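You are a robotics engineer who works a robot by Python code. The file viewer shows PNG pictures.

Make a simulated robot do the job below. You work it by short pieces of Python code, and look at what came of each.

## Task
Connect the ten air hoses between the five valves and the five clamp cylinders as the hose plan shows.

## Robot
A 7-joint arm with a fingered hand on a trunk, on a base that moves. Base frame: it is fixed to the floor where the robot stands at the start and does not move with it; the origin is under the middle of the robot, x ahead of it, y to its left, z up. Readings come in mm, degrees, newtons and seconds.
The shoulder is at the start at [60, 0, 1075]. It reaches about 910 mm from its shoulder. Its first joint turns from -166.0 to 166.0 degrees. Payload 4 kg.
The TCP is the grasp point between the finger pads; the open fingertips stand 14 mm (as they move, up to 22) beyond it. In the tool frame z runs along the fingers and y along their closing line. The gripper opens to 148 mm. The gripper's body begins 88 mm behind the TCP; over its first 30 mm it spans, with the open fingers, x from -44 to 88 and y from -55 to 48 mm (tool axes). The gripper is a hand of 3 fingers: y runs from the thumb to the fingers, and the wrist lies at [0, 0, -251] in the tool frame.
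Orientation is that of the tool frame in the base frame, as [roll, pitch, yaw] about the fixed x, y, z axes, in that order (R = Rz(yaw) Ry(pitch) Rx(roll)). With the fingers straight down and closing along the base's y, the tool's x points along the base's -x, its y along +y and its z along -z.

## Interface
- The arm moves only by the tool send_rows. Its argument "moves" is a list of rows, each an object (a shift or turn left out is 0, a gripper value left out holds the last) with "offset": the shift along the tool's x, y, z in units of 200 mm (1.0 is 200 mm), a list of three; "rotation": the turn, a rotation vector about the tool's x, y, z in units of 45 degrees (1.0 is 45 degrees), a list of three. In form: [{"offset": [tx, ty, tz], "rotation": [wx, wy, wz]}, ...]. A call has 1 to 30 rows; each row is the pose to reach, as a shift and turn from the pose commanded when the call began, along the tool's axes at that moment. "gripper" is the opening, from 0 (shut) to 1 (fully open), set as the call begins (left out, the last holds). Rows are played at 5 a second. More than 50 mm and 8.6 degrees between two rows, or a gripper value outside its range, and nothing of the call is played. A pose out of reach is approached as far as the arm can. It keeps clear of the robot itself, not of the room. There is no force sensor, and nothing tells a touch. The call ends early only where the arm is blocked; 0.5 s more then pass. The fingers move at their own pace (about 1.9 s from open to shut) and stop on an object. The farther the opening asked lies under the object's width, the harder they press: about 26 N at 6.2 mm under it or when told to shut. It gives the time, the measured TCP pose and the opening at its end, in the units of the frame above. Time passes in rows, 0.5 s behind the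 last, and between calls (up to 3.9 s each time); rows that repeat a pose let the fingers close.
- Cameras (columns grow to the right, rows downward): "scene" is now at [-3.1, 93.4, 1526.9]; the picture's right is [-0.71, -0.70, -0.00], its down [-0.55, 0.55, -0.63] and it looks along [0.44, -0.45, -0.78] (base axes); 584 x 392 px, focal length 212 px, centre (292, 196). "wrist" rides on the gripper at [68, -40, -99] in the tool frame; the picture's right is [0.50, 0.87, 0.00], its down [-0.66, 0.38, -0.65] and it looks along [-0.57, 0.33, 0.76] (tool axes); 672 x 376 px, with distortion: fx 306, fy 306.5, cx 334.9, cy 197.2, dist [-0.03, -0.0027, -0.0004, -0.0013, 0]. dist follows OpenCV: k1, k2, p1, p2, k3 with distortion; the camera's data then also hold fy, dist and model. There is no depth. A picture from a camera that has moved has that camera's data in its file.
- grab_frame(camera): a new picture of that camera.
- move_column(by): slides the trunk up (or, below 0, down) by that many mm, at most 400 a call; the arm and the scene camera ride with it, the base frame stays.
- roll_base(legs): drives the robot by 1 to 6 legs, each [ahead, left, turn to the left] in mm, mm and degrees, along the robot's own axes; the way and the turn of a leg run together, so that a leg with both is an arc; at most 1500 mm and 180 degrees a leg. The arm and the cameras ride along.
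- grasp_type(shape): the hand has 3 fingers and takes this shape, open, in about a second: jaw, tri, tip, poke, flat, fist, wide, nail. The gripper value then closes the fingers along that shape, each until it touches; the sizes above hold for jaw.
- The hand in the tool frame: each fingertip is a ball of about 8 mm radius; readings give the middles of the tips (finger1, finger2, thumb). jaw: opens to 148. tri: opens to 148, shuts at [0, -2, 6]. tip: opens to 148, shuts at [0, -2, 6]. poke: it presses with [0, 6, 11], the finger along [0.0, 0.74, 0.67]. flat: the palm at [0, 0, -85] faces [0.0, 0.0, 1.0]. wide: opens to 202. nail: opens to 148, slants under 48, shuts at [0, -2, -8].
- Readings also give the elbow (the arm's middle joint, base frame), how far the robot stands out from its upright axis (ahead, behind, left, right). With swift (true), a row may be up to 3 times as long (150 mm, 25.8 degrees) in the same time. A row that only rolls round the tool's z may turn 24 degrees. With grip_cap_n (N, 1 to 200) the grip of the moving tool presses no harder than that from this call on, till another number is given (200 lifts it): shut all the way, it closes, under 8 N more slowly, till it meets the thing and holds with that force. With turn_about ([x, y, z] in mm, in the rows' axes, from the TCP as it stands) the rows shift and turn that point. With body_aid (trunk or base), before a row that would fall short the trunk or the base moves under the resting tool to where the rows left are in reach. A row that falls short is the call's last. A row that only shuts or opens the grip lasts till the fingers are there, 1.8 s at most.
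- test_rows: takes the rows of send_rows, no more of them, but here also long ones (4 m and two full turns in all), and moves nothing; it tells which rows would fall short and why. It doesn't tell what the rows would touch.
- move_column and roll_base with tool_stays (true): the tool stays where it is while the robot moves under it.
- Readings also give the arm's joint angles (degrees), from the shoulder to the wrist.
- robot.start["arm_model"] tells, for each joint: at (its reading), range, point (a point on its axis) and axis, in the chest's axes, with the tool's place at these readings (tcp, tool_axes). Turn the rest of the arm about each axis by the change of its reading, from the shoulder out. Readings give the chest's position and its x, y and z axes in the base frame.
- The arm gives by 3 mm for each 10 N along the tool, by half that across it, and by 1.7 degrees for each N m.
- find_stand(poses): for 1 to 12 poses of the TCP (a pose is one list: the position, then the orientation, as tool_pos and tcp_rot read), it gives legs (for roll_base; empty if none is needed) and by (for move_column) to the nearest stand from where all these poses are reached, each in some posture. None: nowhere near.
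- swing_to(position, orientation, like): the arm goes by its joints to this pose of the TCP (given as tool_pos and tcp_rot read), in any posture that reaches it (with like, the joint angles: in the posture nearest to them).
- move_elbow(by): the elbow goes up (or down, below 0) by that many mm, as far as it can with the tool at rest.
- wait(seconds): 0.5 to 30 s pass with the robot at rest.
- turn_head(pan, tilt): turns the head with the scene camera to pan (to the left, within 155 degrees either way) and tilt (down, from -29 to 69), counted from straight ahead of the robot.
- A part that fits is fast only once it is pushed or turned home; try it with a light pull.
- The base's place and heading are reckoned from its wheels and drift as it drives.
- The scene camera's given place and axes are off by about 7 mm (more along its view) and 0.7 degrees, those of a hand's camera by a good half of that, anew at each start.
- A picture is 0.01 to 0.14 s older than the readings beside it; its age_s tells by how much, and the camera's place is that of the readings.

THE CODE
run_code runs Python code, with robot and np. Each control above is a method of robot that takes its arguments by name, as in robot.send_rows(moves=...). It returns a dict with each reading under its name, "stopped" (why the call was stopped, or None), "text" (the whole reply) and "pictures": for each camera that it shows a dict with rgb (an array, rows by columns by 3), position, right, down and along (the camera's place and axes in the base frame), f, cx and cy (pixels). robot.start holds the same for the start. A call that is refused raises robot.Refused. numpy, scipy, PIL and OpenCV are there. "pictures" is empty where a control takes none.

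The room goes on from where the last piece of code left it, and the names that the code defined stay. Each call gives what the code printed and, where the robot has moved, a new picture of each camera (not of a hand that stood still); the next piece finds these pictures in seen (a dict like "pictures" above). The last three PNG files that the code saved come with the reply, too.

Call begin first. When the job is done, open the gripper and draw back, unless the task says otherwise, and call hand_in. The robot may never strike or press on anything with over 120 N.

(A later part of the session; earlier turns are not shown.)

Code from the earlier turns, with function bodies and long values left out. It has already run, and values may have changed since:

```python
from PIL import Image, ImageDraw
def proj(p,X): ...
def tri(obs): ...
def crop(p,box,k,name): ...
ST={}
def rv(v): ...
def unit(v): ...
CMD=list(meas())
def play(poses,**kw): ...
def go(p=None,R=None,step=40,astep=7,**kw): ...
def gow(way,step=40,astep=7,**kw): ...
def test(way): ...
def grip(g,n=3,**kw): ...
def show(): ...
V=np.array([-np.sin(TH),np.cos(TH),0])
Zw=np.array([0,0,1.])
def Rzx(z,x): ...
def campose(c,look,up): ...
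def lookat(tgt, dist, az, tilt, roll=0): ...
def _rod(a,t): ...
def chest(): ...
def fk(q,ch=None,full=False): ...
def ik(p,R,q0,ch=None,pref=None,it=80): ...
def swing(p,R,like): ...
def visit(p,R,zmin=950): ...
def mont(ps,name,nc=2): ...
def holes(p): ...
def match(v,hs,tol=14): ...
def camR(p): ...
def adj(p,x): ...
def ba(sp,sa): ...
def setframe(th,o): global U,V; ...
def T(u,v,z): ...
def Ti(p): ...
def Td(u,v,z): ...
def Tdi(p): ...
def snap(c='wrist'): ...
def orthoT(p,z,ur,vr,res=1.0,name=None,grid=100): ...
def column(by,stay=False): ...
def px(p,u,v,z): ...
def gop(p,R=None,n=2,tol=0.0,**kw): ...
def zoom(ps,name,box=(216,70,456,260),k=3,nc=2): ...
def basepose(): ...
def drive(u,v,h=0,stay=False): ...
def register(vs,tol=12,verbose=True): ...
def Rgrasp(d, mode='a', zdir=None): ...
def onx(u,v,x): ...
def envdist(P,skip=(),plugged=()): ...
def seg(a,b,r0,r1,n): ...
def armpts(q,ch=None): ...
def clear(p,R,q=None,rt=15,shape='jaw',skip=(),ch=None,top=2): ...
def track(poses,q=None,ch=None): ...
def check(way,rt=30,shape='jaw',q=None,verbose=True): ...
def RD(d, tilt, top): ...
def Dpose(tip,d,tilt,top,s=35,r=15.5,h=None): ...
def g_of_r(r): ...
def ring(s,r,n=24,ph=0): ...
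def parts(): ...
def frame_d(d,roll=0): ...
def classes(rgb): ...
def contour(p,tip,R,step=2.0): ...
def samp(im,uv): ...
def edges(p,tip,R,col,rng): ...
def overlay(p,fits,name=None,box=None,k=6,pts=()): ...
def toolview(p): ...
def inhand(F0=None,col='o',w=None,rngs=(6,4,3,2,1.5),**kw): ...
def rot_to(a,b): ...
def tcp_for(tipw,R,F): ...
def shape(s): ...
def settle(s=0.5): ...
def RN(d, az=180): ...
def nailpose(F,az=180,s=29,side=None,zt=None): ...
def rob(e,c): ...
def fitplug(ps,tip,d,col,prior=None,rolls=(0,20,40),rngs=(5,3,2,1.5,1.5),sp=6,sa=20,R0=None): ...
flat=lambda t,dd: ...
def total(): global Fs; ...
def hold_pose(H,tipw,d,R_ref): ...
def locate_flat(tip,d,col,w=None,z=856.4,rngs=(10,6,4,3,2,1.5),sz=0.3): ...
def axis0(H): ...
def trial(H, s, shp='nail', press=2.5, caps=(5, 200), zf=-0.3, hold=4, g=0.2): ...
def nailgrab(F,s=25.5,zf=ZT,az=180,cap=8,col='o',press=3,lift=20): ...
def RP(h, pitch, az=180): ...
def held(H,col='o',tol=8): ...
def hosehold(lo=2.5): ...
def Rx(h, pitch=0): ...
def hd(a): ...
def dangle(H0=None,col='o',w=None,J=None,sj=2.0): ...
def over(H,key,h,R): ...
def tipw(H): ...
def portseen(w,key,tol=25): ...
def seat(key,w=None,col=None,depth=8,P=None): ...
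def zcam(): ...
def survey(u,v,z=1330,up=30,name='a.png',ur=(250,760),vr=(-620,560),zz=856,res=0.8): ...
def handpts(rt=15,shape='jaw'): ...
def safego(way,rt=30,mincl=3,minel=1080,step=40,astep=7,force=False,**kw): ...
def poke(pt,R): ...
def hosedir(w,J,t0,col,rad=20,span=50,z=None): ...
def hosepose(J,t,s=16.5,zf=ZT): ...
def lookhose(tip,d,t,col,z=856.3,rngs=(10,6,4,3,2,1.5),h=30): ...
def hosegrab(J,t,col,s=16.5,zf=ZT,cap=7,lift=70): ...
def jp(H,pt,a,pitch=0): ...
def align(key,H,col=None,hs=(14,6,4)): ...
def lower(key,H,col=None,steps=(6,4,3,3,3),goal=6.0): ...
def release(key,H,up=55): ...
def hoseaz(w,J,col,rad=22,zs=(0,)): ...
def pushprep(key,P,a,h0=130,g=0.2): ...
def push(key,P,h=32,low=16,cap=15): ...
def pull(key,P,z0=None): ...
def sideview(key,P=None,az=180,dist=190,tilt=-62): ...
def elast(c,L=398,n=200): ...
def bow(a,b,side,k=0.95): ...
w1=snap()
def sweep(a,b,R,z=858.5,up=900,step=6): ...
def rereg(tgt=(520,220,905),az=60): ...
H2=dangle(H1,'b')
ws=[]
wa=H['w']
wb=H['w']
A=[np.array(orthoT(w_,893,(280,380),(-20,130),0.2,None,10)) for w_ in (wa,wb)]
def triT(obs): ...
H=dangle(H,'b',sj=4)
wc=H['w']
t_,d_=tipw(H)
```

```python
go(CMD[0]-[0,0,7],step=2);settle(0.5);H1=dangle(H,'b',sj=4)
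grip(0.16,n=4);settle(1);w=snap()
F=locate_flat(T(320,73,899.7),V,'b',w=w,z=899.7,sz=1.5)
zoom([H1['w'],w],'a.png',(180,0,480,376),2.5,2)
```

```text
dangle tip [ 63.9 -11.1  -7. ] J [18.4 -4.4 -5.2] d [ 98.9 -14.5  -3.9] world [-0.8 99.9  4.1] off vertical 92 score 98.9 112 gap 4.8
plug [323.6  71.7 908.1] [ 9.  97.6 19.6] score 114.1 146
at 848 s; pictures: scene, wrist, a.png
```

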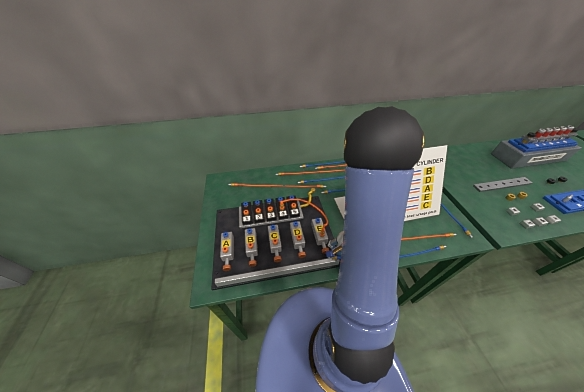

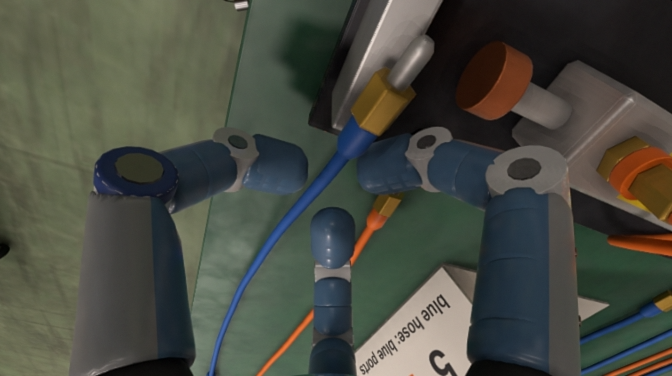

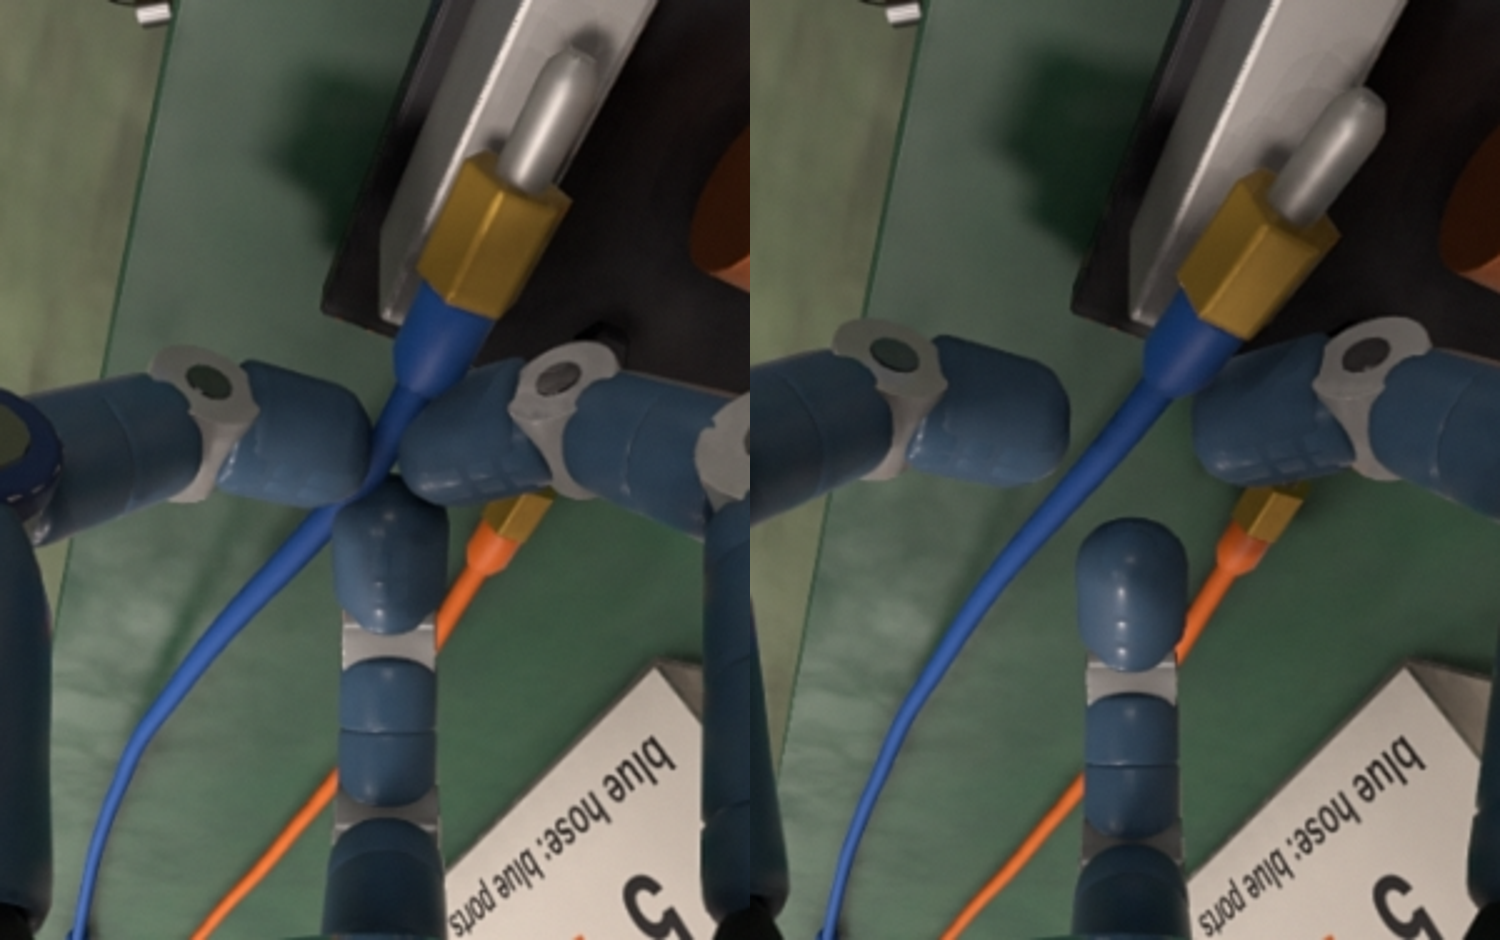

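```python
def RH(d,e,beta,psi):
    d=unit(d);e=unit(np.array(e,float)-d*(np.array(e,float)@d));b=np.radians(beta)
    return Rzx(d*np.cos(b)+e*np.sin(b),e*np.cos(b)-d*np.sin(b))@rv([0,0,-psi])
def at(X,R,zt=6): return (np.array(X)-R@np.array([0,0,zt]),R)
Fs=F;Js=F['tip']-46*F['d'];print(Ti(Js))
go(CMD[0]+[0,0,25],step=6);settle();w2=snap();F=fitplug([Fs['w'],w2],Fs['tip'],Fs['d'],'b');print(Ti(F['tip']),Tdi(F['d']*100),F['score'],F['n'],F['sd'])
go(CMD[0]+[0,0,70],step=20)
G=F['tip']-58*F['d']
for psi in (210,90):
    R=RH(F['d'],-Zw,33,psi);print(psi);check([at(G+[0,0,100],R),at(G+[0,0,30],R),at(G,R)],26)
```

```text
[319.4  26.8 899.1]
[318.9  73.1 920.1] [ 1.6 92.4 38.1] 126.8 169 [0.  0.1 0.2 0.3 0.2 0.4]
210
err 0.0 margins [121.  50. 113.  11. 119.  10.  53.] qend [  43.   68.  -14.   97.   44.   99. -119.] clear (8.9, 'rail', 12) at 22 / 23 minelbow 1240
90
err 0.0 margins [131.  46. 112.  13. 112.   2. 145.] qend [ 33.  72. -27.  97.  52. 107.  -6.] clear (8.9, 'rail', 0) at 26 / 27 minelbow 1221
at 851 s; pictures: scene, wrist
```

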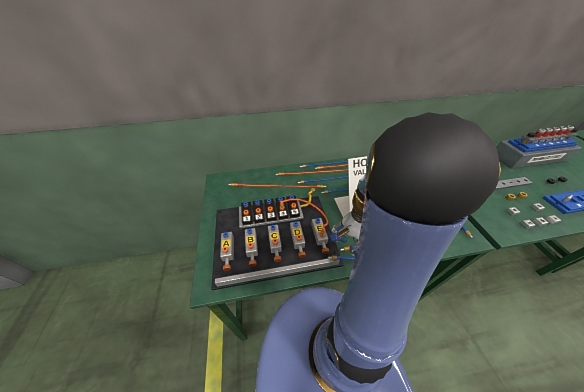

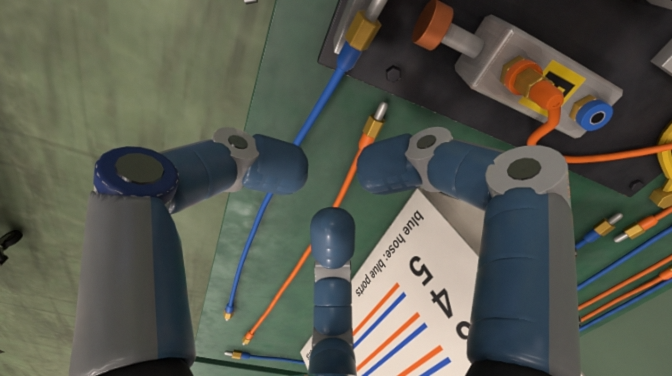

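```python
w3=snap()
shape('jaw');grip(0.22,n=3)
d0=unit(Td(5,98,19));G=Js-12*d0;R=RH(d0,-Zw,33,210)
safego([at(G+[0,0,90],R),at(G+[0,0,35],R)],26,step=25);settle();w4=snap()
F=fitplug([w3,w4],Js+46*d0,d0,'b',rngs=(8,5,3,2,1.5));print(Ti(F['tip']),Tdi(F['d']*100),F['score'],F['n'],F['sd'],'J',Ti(F['tip']-46*F['d']))
mont([overlay(w_,[F],k=4) for w_ in (Fs['w'],w2,w3,w4)],'a.png');show()
```

```text
err 0.0 margins [124.  63. 113.  10. 120.  20.  55.] qend [  40.   55.  -17.  107.   44.   91. -117.] clear (27.8, 'rail', 12) at 18 / 19 minelbow 1312
[323.4  71.7 909.1] [ 8.3 97.2 22. ] 118.0 143 [0.  0.1 0.1 0.3 0.4 0.9] J [319.5  27.  899. ]
Traceback (most recent call last):
  File "code115", line 6, in <module>
    mont([overlay(w_,[F],k=4) for w_ in (Fs['w'],w2,w3,w4)],'a.png');show()
    ~~~~^^^^^^^^^^^^^^^^^^^^^^^^^^^^^^^^^^^^^^^^^^^^^^^^^^^^^^^^^^^^
  File "code11", line 16, in mont
    Image.fromarray(np.vstack([np.hstack(A[i:i+nc]) for i in range(0,len(A),nc)])).save(name)
                               ~~~~~~~~~^^^^^^^^^^^
ValueError: all the input array dimensions except for the concatenation axis must match exactly, but along dimension 0, the array at index 0 has size 476 and the array at index 1 has size 480
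at 859 s; pictures: scene, wrist
```

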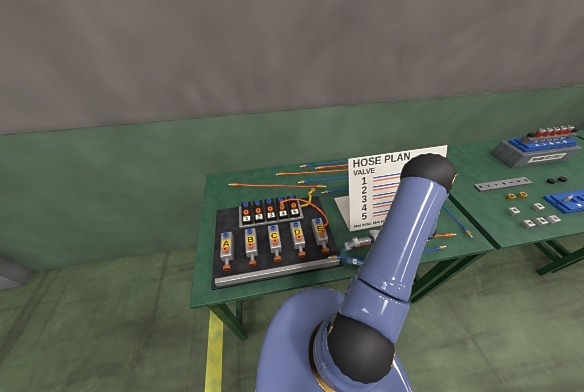

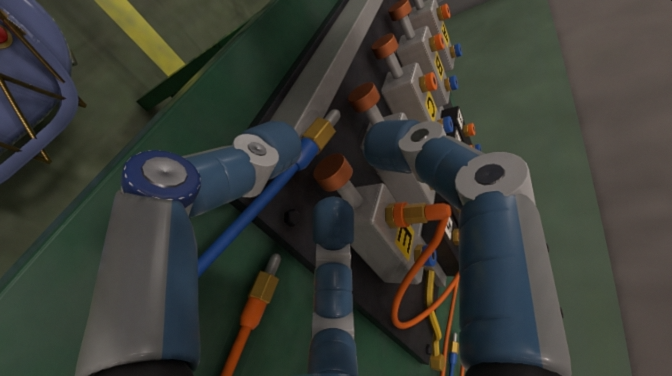

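```python
def mont(ps,name,nc=2):
    A=[v['rgb'] if isinstance(v,dict) else np.array(v) for v in ps]
    h=max(a.shape[0] for a in A);w=max(a.shape[1] for a in A)
    A=[np.pad(a,((0,h-a.shape[0]),(0,w-a.shape[1]),(0,0))) for a in A]
    while len(A)%nc: A.append(A[0]*0)
    Image.fromarray(np.vstack([np.hstack(A[i:i+nc]) for i in range(0,len(A),nc)])).save(name)
G=F['tip']-58*F['d'];R=RH(F['d'],-Zw,33,210)
safego([at(G+[0,0,15],R),at(G,R)],26,step=6,mincl=2);settle();w5=snap()
F2=fitplug([w5],F['tip'],F['d'],'b',sp=2,sa=4,rngs=(4,3,2,1.5));print(Ti(F2['tip']),Tdi(F2['d']*100),F2['score'],F2['n'])
print(grip(0,n=6,grip_cap_n=10));w6=snap()
zoom([w5,w6],'a.png',(220,40,460,320),3,2)
```

```text
err 0.0 margins [122.  56. 130.  41. 117.  24.  53.] qend [  42.   62.  -17.  104.   47.   91. -119.] clear (15.6, 'rail', 12) at 1 / 2 minelbow 1278
[322.9  71.5 909.1] [ 6.3 97.3 22.3] 51.8 67
(0.4, [[8.0, 4.5, 5.0], [-9.1, 6.2, 7.0], [0.7, -7.1, 7.9]])
at 863 s; pictures: scene, wrist, a.png
```

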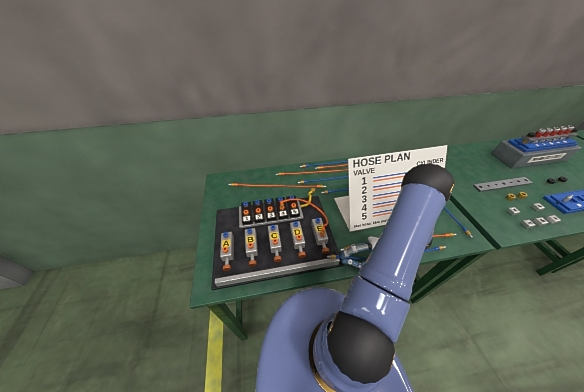

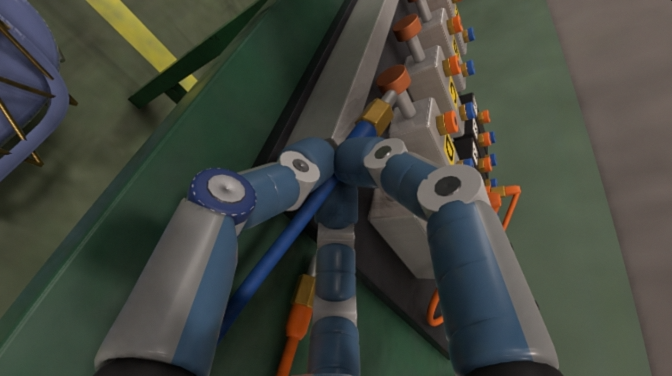

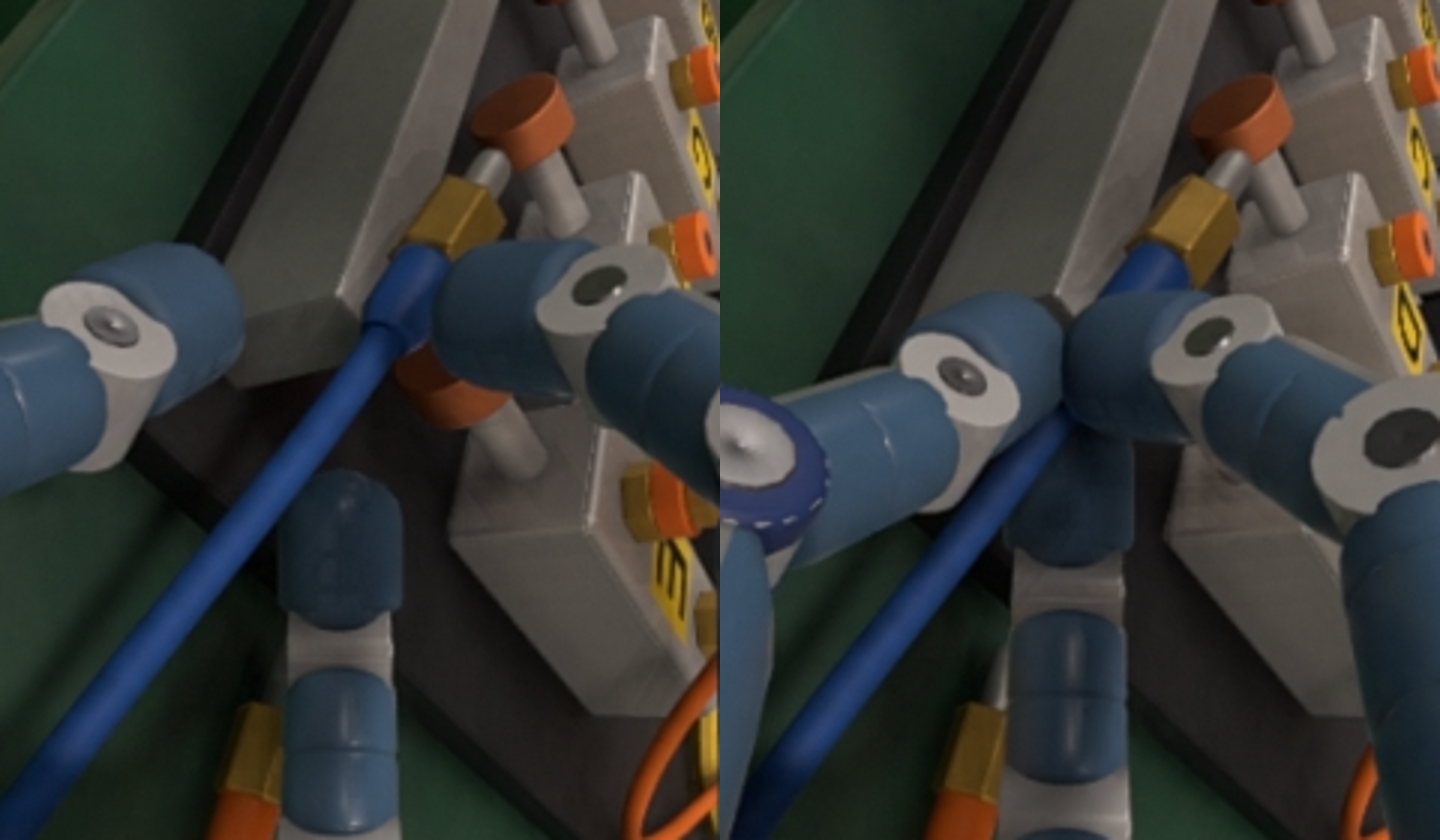

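```python
def hfit(H0,col,w=None,rngs=(8,5,3,2,1.5),alts=(),sp=6,sa=20,show=True):
    w=snap() if w is None else w;tv=toolview(w);best=None
    for tip,d in [(H0['tip'],H0['d'])]+list(alts):
        F=fitplug([tv],tip,d,col,rngs=rngs,sp=sp,sa=sa,prior=lambda t,d_:[np.linalg.norm(np.cross(np.array([0,0,6.])-t,d_))/3.0])
        if F and (best is None or F['score']>best['score']): best=F
    best['img']=overlay(tv,[best],k=4);best['w']=w;best['J']=best['tip']-46*best['d']
    dw=w['tool'][1]@best['d']
    if show: print('hold tip',best['tip'],'J',best['J'],'d',best['d']*100,'world',Tdi(dw)*100,'score',best['score'],best['n'],'sd',best['sd'][:3],'gap',ST['finger_gap'])
    return best
p,R=CMD;H=dict(tip=R.T@(F['tip']-p),d=R.T@F['d']);print(H)
Ha=hfit(H,'b',w6)
go(CMD[0]+[0,0,15],step=5);settle(1);Hb=hfit(Ha,'b');print(ST['fingertips'])
go(CMD[0]+[0,0,25],step=5);settle(2);Hc=hfit(Hb,'b');print(ST['fingertips'])
mont([Ha['img'],Hb['img'],Hc['img']],'a.png',3)
```

```text
{'tip': array([27.4, 15.8, 54.6]), 'd': array([0.5, 0.3, 0.8])}
hold tip [29.6 18.7 54.9] J [ 6.3  5.2 17.6] d [50.6 29.4 81.1] world [ 8.4 96.  26.9] score 54.1 64 sd [0.4 0.4 1.2] gap 0.4
hold tip [24.3 22.5 59.8] J [ 9.5  1.4 21.6] d [32.  45.8 82.9] world [31.6 93.  18.8] score 12.7 17 sd [1.8 1.5 4.8] gap 0.4
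[[6.4, 4.1, 5.1], [-9.1, 6.2, 7.0], [0.7, -7.1, 7.9]]
hold tip [16.1 11.  68.9] J [ 4.7  5.2 24.7] d [24.6 12.7 96.1] world [ 7.1 99.5 -7.5] score 24.0 30 sd [1.2 0.8 2.5] gap 0.4
[[6.4, 4.1, 5.1], [-9.1, 6.2, 7.0], [0.7, -7.1, 7.9]]
at 868 s; pictures: scene, wrist, a.png
```

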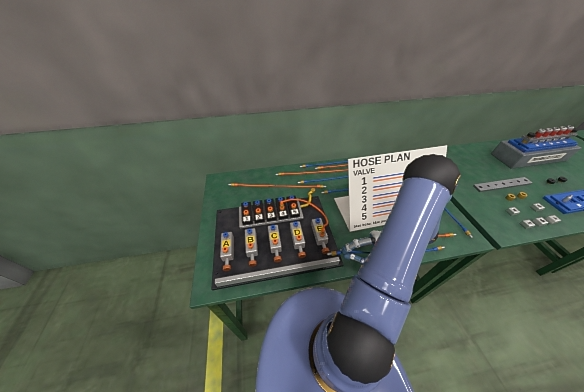

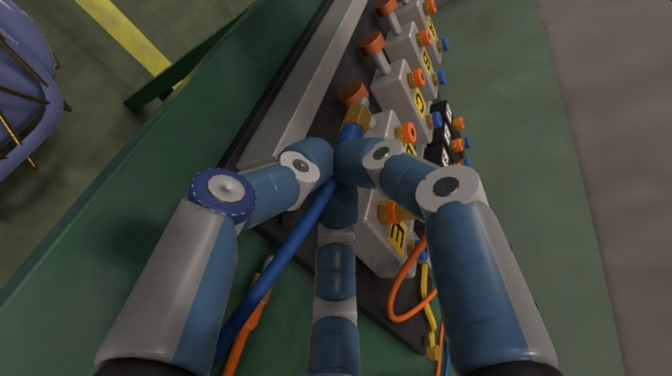

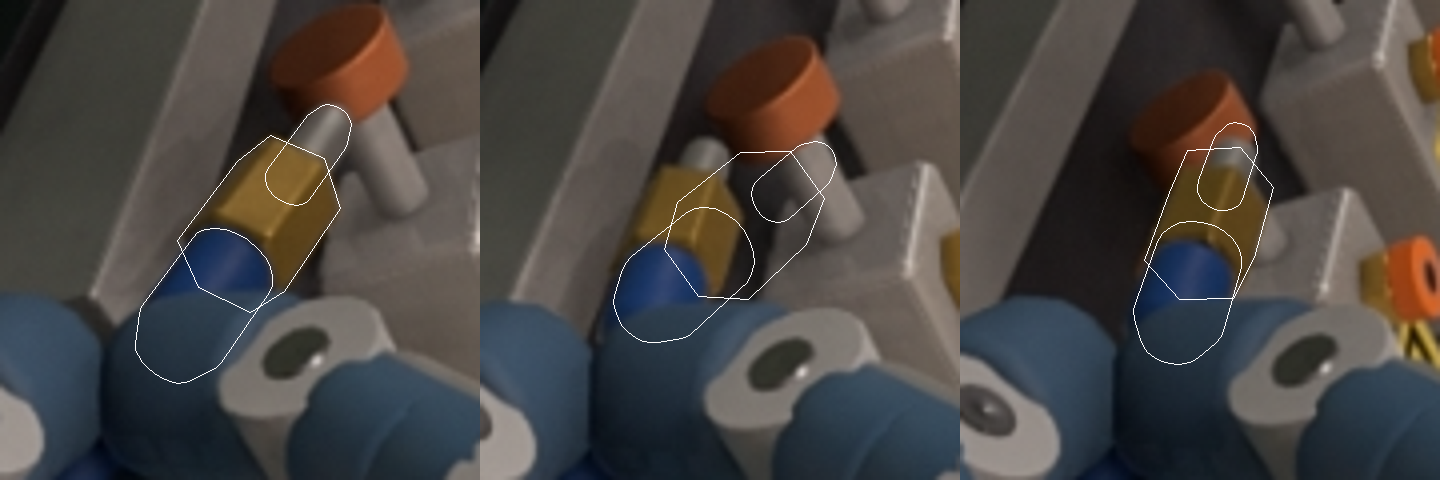

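```python
def hmulti(col,w=None,s0=(58,),dirs=None,rngs=(6,4,3,2,1.5),top=3):
    w=snap() if w is None else w;tv=toolview(w);out=[]
    dirs=dirs or [(a,b) for a in (-0.25,0,0.25,0.5) for b in (-0.2,0,0.25)]
    for s in s0:
      for a,b in dirs:
        d=unit([a,b,1]);F=fitplug([tv],np.array([0,0,6.])+s*d,d,col,rngs=rngs,rolls=(0,30),sp=8,sa=20,prior=lambda t,d_:[np.linalg.norm(np.cross(np.array([0,0,6.])-t,d_))/2.0])
        if F: out.append(F)
    out.sort(key=lambda F:-F['score'])
    for F in out[:top]:
        F['img']=overlay(tv,[F],k=4);F['w']=w;F['J']=F['tip']-46*F['d']
        print('tip',F['tip'],'J',F['J'],'d',F['d']*100,'score',F['score'],F['n'],'world tip',Ti(tipw(F)[0]),Tdi(tipw(F)[1]*100))
    return out[:top]
O=hmulti('b');mont([F_['img'] for F_ in O],'a.png',3);crop(snap('scene'),(300,210,460,310),7,'b.png')
```

```text
tip [15.6 10.8 64. ] J [ 3.5  4.2 20.1] d [26.3 14.3 95.4] score 43.1 56 world tip [325.5  75.2 934.1] [ 7.8 99.6 -4.8]
tip [15.  11.6 65.9] J [ 2.7  4.8 22.1] d [26.7 14.8 95.2] score 42.7 55 world tip [326.7  76.9 933.3] [ 8.1 99.6 -4.1]
tip [15.1 11.5 65.6] J [ 3.   4.5 21.7] d [26.3 15.2 95.3] score 42.6 56 world tip [326.6  76.6 933.5] [ 8.6 99.5 -4.4]
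at 868 s; pictures: a.png, b.png
```

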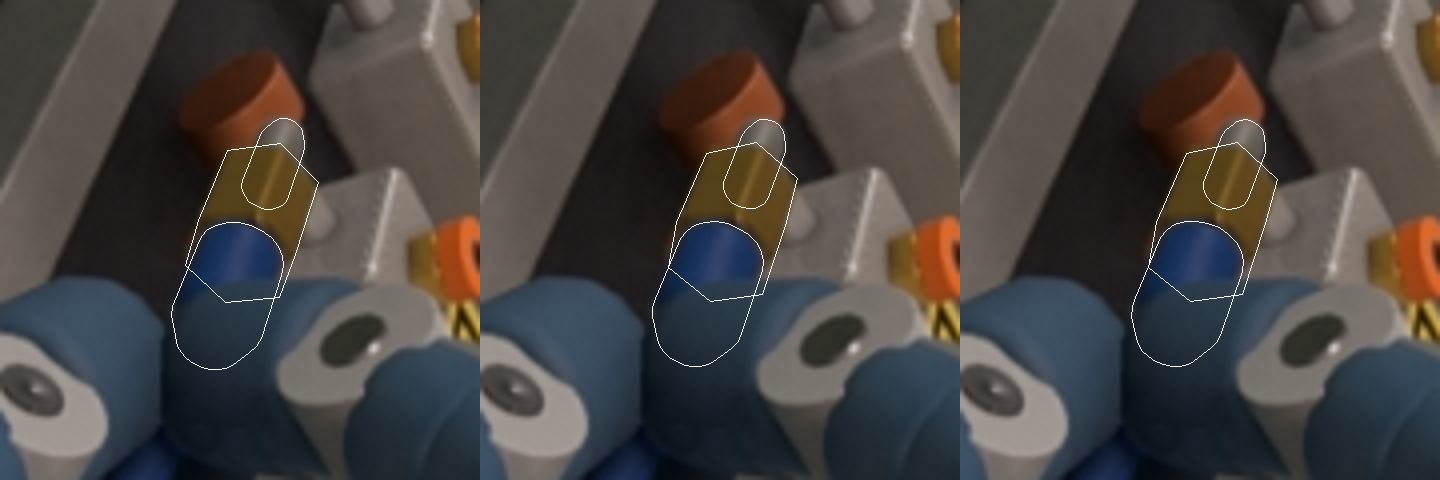

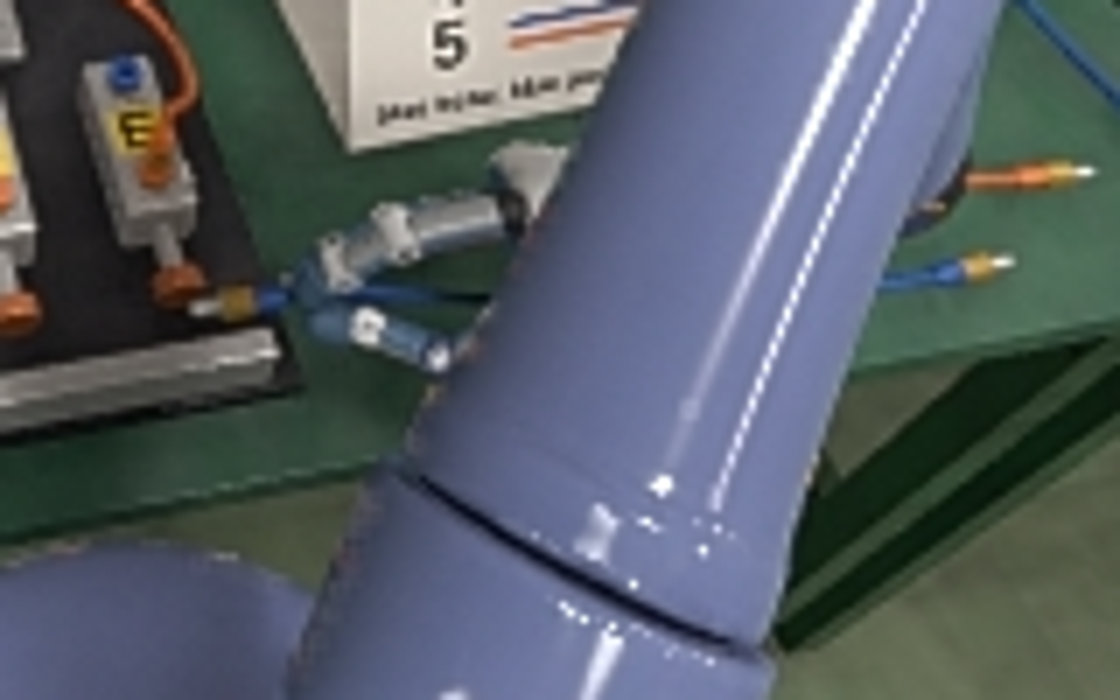

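```python
H=O[0];t_,d_=tipw(H);hx=Ti(t_-22*d_);print(hx)
dl=np.array([319.7,35,906])-hx
go(CMD[0]+Td(dl[0],dl[1],0),step=6);go(CMD[0]+[0,0,dl[2]],step=6);settle()
H=hmulti('b',dirs=[(0.25,0.15),(0.35,0.2),(0.15,0.1)],top=1)[0];t_,d_=tipw(H);hx=Ti(t_-22*d_);print(hx)
Image.fromarray(H['img']).save('a.png')
```

```text
[323.8  53.3 935.2]
tip [16.  10.1 63.1] J [ 3.5  4.  19.2] d [27.2 13.4 95.3] score 48.5 58 world tip [318.9  54.7 905.2] [ 6.8 99.7 -4.6]
[317.5  32.7 906.2]
at 871 s; pictures: scene, wrist, a.png
```

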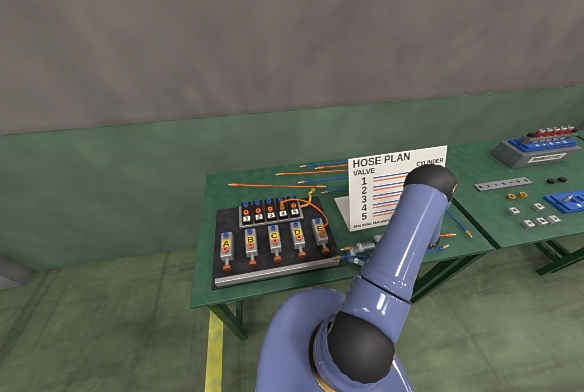

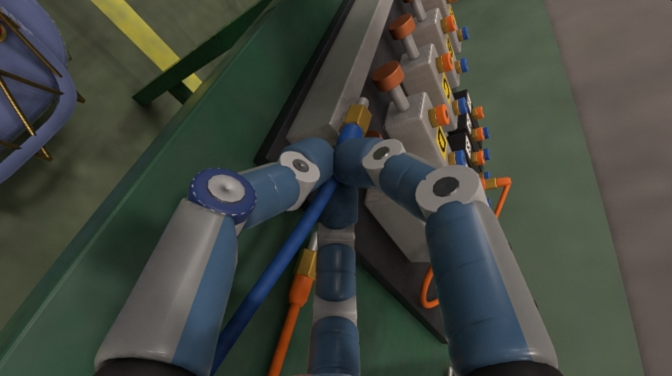

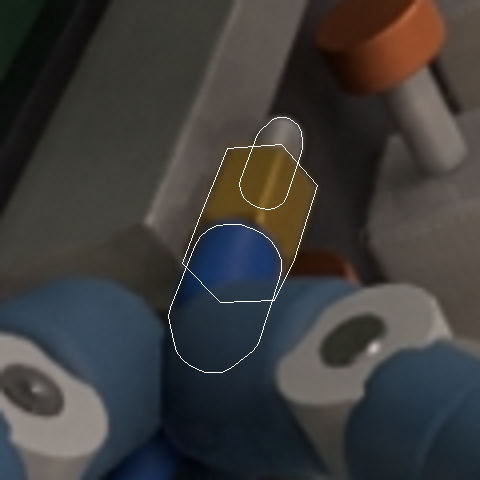

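```python
go(CMD[0]+Td(2.3,3.8,0),step=3);go(CMD[0]-[0,0,11],step=3);settle();wa=snap()
grip(0.16,n=4);settle(1);w=snap()
d0=unit(Td(6,97,22));t0=T(320,36,901)+22*d0
F=fitplug([w],t0,d0,'b',rngs=(8,5,3,2,1.5),sp=3,sa=10);print(Ti(F['tip']),Tdi(F['d']*100),F['score'],F['n'],F['sd'],'J',Ti(F['tip']-46*F['d']))
overlay(w,[F],'b.png',k=5);zoom([wa,w],'a.png',(220,40,460,320),3,2)
```

```text
[325.8  54.7 911.3] [ 5.4 90.  43.2] 59.2 78 [0.7 0.5 0.4 0.6 0.4 1.5] J [323.3  13.3 891.4]
at 876 s; pictures: scene, wrist, b.png, a.png
```

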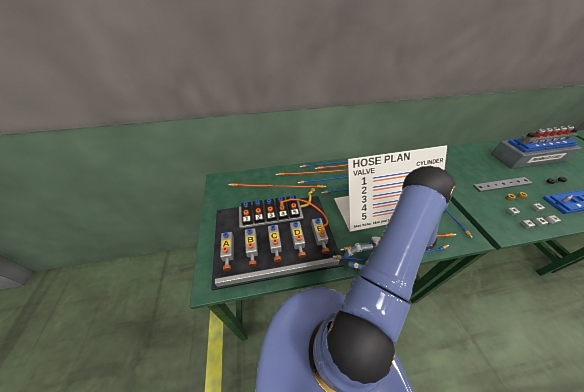

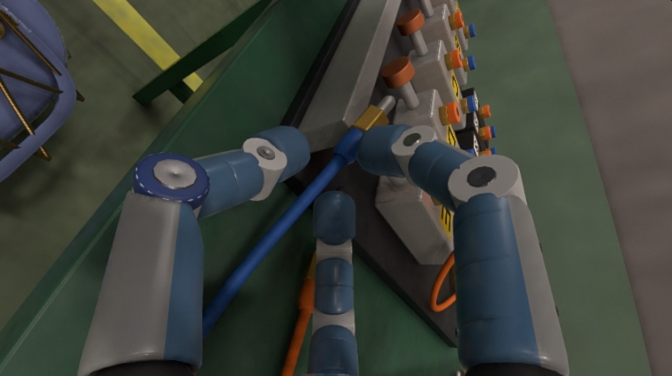

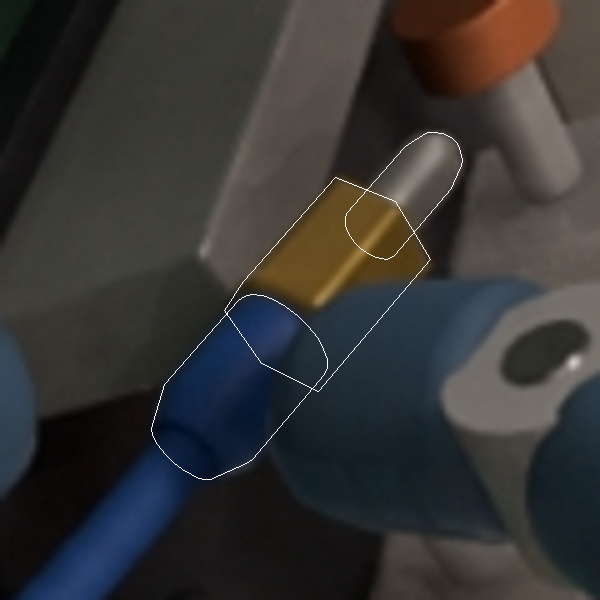

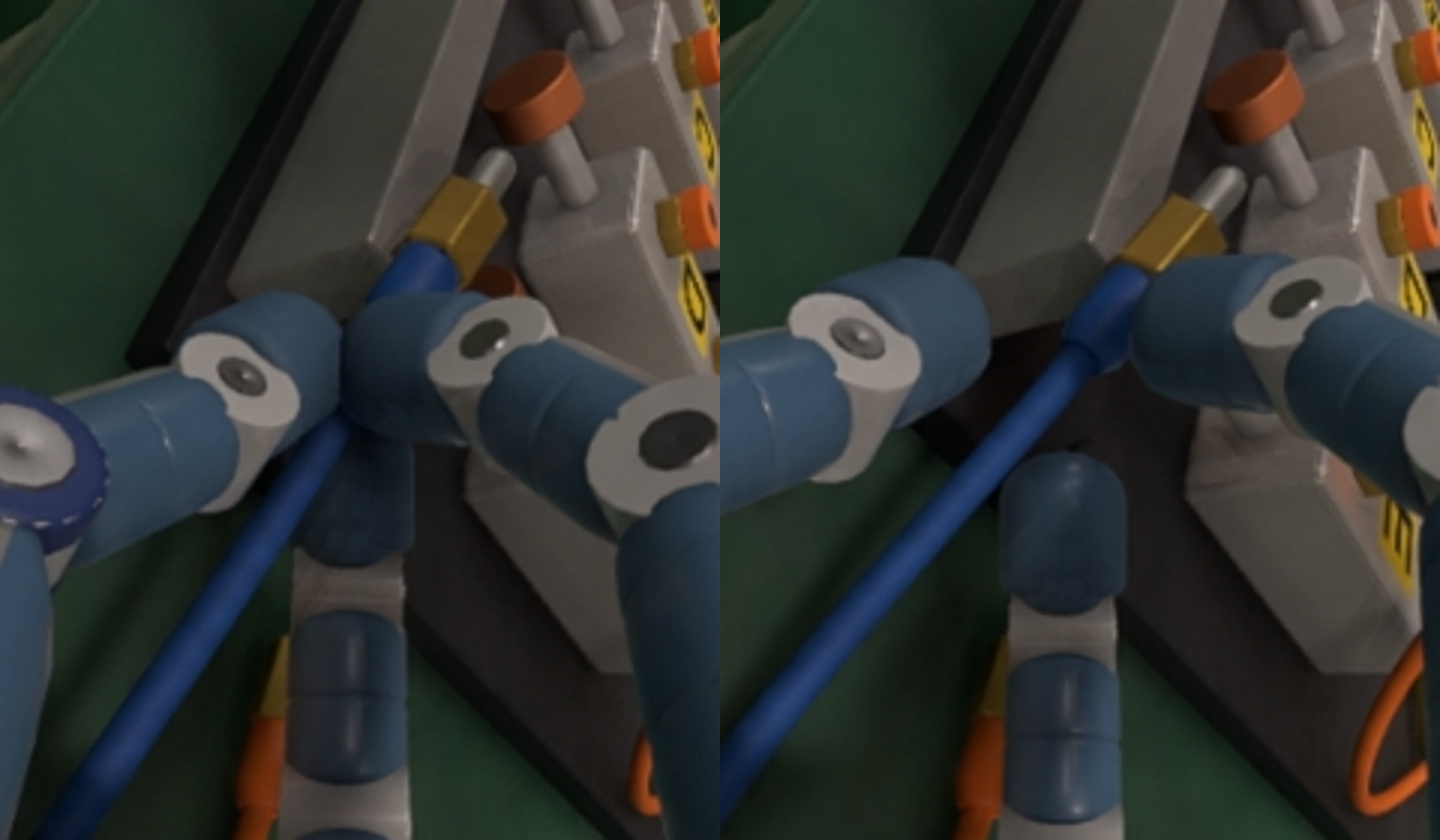

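```python
G=F['tip']-39.5*F['d']+Td(-1,-1,0.5);R=RH(F['d'],-Zw,38,210)
print(Ti(G),Tdi(R[:,2]))
safego([at(G-8*R[:,2],R),at(G,R)],21,step=4,astep=3,mincl=0.5);settle();w5=snap()
print(grip(0,n=6,grip_cap_n=10));w6=snap()
go(CMD[0]+[0,0,12],step=4);settle(0.5);w7=snap();print(ST['finger_gap'],ST['fingertips'])
zoom([w5,w6,w7],'a.png',(240,60,440,280),3,3)
```

```text
[322.7  18.1 894.7] [ 0.1  1.  -0.2]
err 0.0 margins [120.  50. 131.  48. 118.  17.  53.] qend [  43.   68.  -14.   98.   46.   97. -119.] clear (7.1, 'rail', 24) at 2 / 3 minelbow 1244
(7.5, [[14.8, 8.7, 5.0], [-8.3, 3.8, 5.2], [-0.2, -6.4, 5.7]])
6.7 [[14.8, 8.7, 5.0], [-7.1, 2.6, 4.9], [-0.2, -6.4, 5.7]]
at 882 s; pictures: scene, wrist, a.png
```

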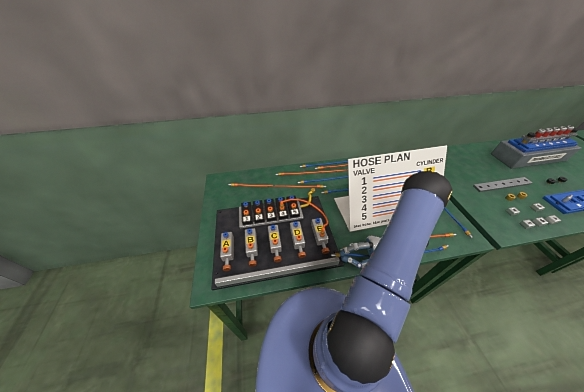

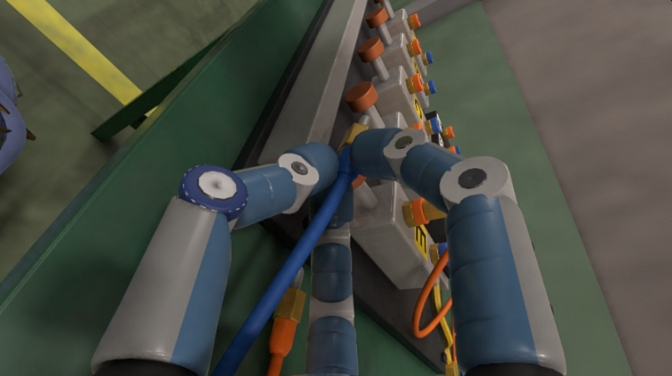

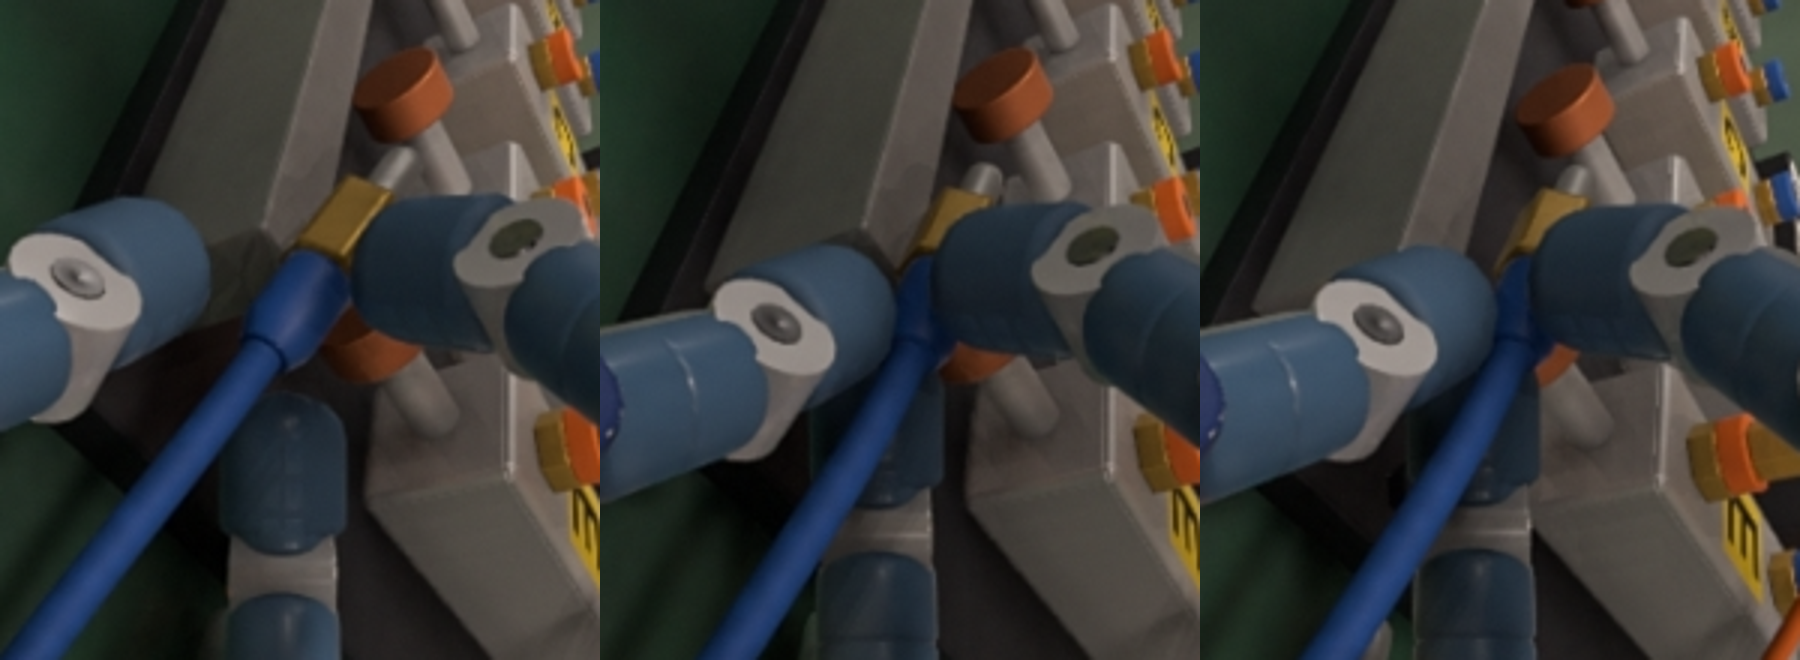

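```python
go(CMD[0]+[0,0,40],step=8);settle(1);print(ST['finger_gap'],ST['fingertips'])
def hmulti(col,w=None,s0=(39,),dirs=None,rngs=(6,4,3,2,1.5),top=3,c=None,sc=1.5):
    w=snap() if w is None else w;tv=toolview(w);out=[]
    if c is None:
        f=np.array(w['tips']);c=f.mean(0)+np.r_[(f.mean(0)*0.8)[:2],0]
    dirs=dirs or [(a,b) for a in (-0.25,0,0.25,0.5) for b in (-0.2,0,0.25)]
    for s in s0:
      for a,b in dirs:
        d=unit([a,b,1]);F=fitplug([tv],c+s*d,d,col,rngs=rngs,rolls=(0,30),sp=6,sa=20,prior=lambda t,d_:np.cross(c-t,d_)/sc)
        if F: out.append(F)
    out.sort(key=lambda F:-F['score'])
    for F in out[:top]:
        F['img']=overlay(tv,[F],k=4);F['w']=w;F['J']=F['tip']-46*F['d']
        print('tip',F['tip'],'J',F['J'],'d',F['d']*100,'score',F['score'],F['n'],'world tip',Ti(tipw(F)[0]),Tdi(tipw(F)[1]*100),'c',c)
    return out[:top]
O=hmulti('b'); mont([F_['img'] for F_ in O],'a.png',3); crop(snap('scene'),(300,210,460,310),7,'b.png')
```

```text
6.7 [[15.0, 9.1, 6.3], [-7.1, 2.0, 4.2], [-0.2, -6.4, 5.7]]
tip [13.1 11.4 45.1] J [3.2 3.6 0.8] d [21.5 16.9 96.2] score 29.2 37 world tip [328.3  58.3 955.5] [ 9.9 99.3  6.5] c [4.6 2.8 5.4]
tip [12.  10.9 46.2] J [3.  4.2 1.6] d [19.6 14.6 97. ] score 29.1 34 world tip [328.5  59.1 954.1] [ 8.9 99.5  3.6] c [4.6 2.8 5.4]
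tip [12.  10.9 46.3] J [2.9 4.2 1.7] d [19.8 14.5 96.9] score 28.2 33 world tip [328.5  59.2 954.1] [ 8.7 99.5  3.7] c [4.6 2.8 5.4]
at 884 s; pictures: scene, wrist, a.png, b.png
```

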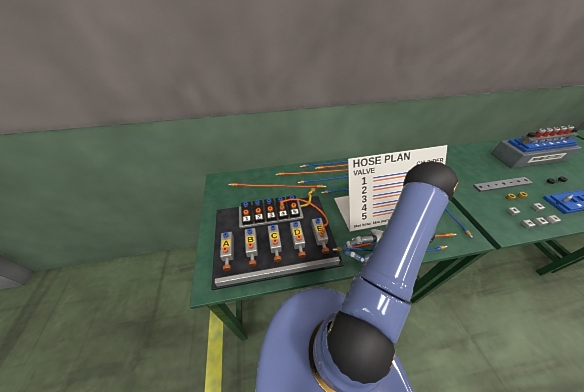

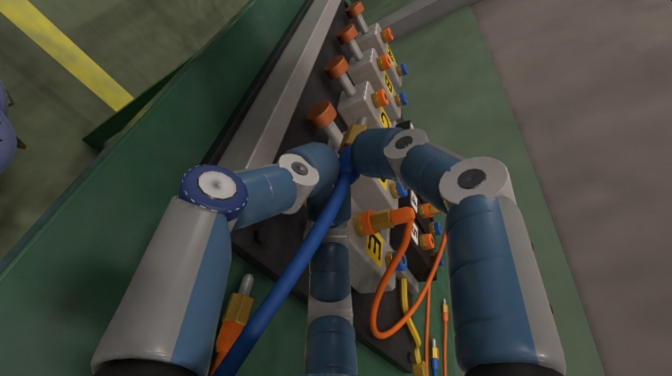

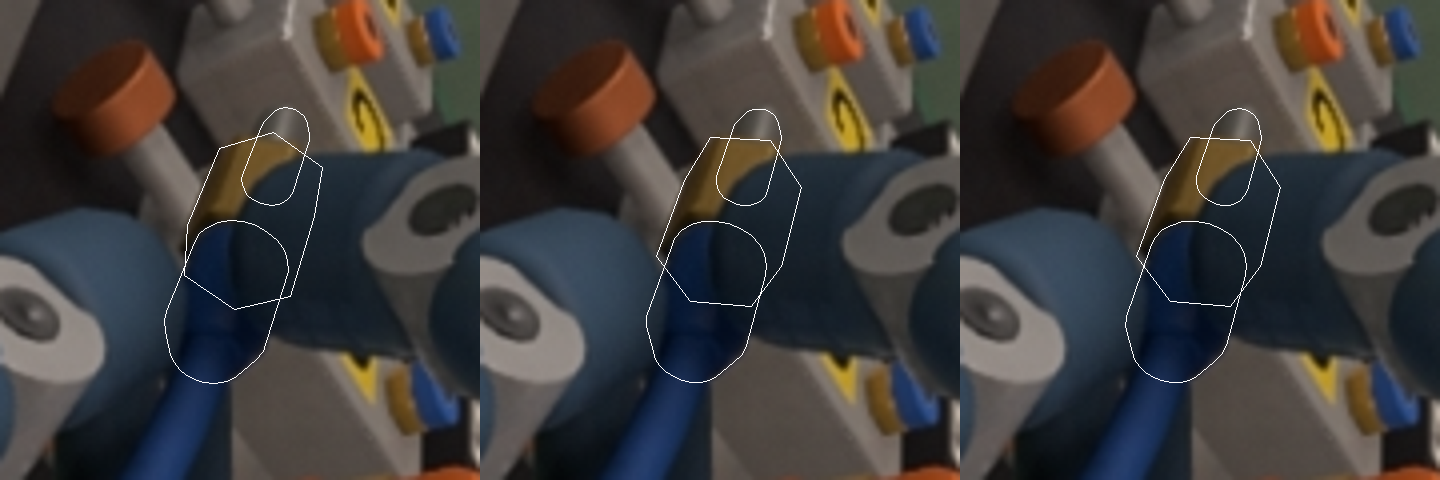

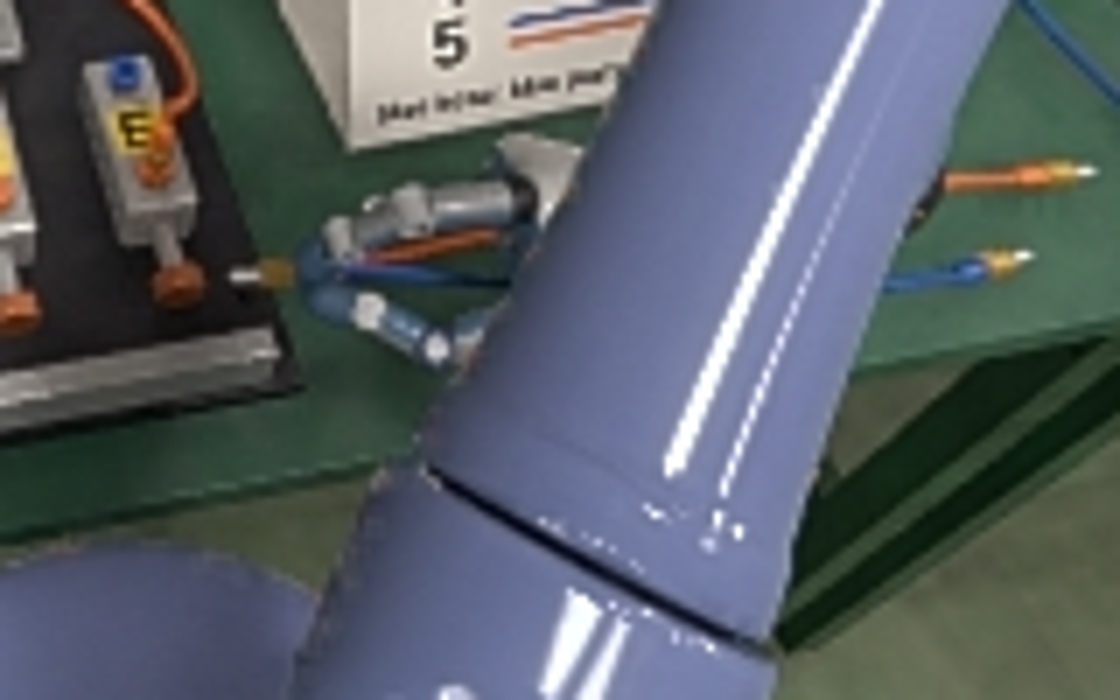

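```python
def RD(H,dw,ew,psi=210):
    A=Rzx(H['d'],[np.cos(np.radians(psi)),np.sin(np.radians(psi)),0]);B=Rzx(dw,ew);return B@A.T
def tp(H,pt,exit_h,down=90,psi=210):
    # plug tip at table point pt; plug pitched 'down' deg below horizontal; hose leaves toward heading exit_h
    a=np.radians(down);h=hd(exit_h);dw=-h*np.cos(a)-Zw*np.sin(a);ew=h*np.sin(a)-Zw*np.cos(a)
    R=RD(H,dw,ew,psi);return (T(*pt)-R@H['tip'],R)
def hchk(H,col,n=1):
    d=H['d'];O=hmulti(col,dirs=[(d[0]/d[2],d[1]/d[2]),(d[0]/d[2]+0.15,d[1]/d[2]+0.1),(d[0]/d[2]-0.15,d[1]/d[2]-0.1)],s0=(float(np.linalg.norm(H['tip']-[0,0,5])),),top=n)
    print('  tips',ST['fingertips'],'gap',ST['finger_gap'])
    if ST['finger_gap']<3: raise RuntimeError('lost')
    return O[0]
H=O[1];ims=[]
for pt,dn in (((328,85,955),30),((330,110,955),60),((335,130,960),90)):
    safego([tp(H,pt,-92,dn)],14,step=12,astep=4);settle(0.5);H=hchk(H,'b');ims.append(H['img'])
mont(ims,'a.png',3);crop(snap('scene'),(240,160,480,320),5,'b.png');show()
```

```text
err 0.0 margins [124.  62. 123.  25. 119.  19.  56.] qend [  25.   33.  -24.  122.   42.   75. -107.] clear (43.4, 'rail', 24) at 0 / 7 minelbow 1309
tip [13.8 10.8 44.9] J [2.4 4.1 0.8] d [24.6 14.6 95.8] score 31.5 42 world tip [326.9  82.6 957.7] [  1.   89.  -45.7] c [3.9 2.4 4.8]
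  tips [[13.9, 7.7, 6.0], [-7.1, 2.0, 4.2], [-0.3, -5.7, 4.2]] gap 6.7
err 0.0 margins [142.  90. 122.   9. 123.  45.  68.] qend [ -2.   7. -24. 138.  23.  43. -68.] clear (68.4, 'rail', 12) at 0 / 7 minelbow 1428
tip [13.9 11.7 45.5] J [1.8 4.1 1.8] d [26.3 16.6 95. ] score 34.6 41 world tip [330.1 109.3 953.8] [  3.1  52.4 -85.1] c [3.9 2.4 4.8]
  tips [[13.9, 7.7, 6.0], [-7.1, 2.0, 4.2], [-0.3, -5.7, 4.2]] gap 6.7
err 0.0 margins [138.  87. 125.   8. 141.  69. 115.] qend [-26.   6. -12. 137. -23.  46.   3.] clear (76.0, 'Eo', 13) at 0 / 7 minelbow 1479
tip [14.5 12.2 44.1] J [2.5 4.2 0.4] d [26.1 17.3 95. ] score 34.8 41 world tip [333.6 130.2 962.1] [   1.     0.5 -100. ] c [3.9 2.4 4.8]
  tips [[13.9, 7.7, 6.0], [-7.1, 2.0, 4.2], [-0.3, -5.7, 4.2]] gap 6.7
pos [358.9, 10.6, 1008.7] rot [-170.3, 15.1, 99.9] q [-24.7, 5.3, -11.1, 136.8, -22.6, 45.9, 2.6] elb [165.6, 106.7, 1478.5] gap 6.7 chest [39.4, 129.6, 1147.7] t 892.3
at 892 s; pictures: scene, wrist, a.png, b.png
```

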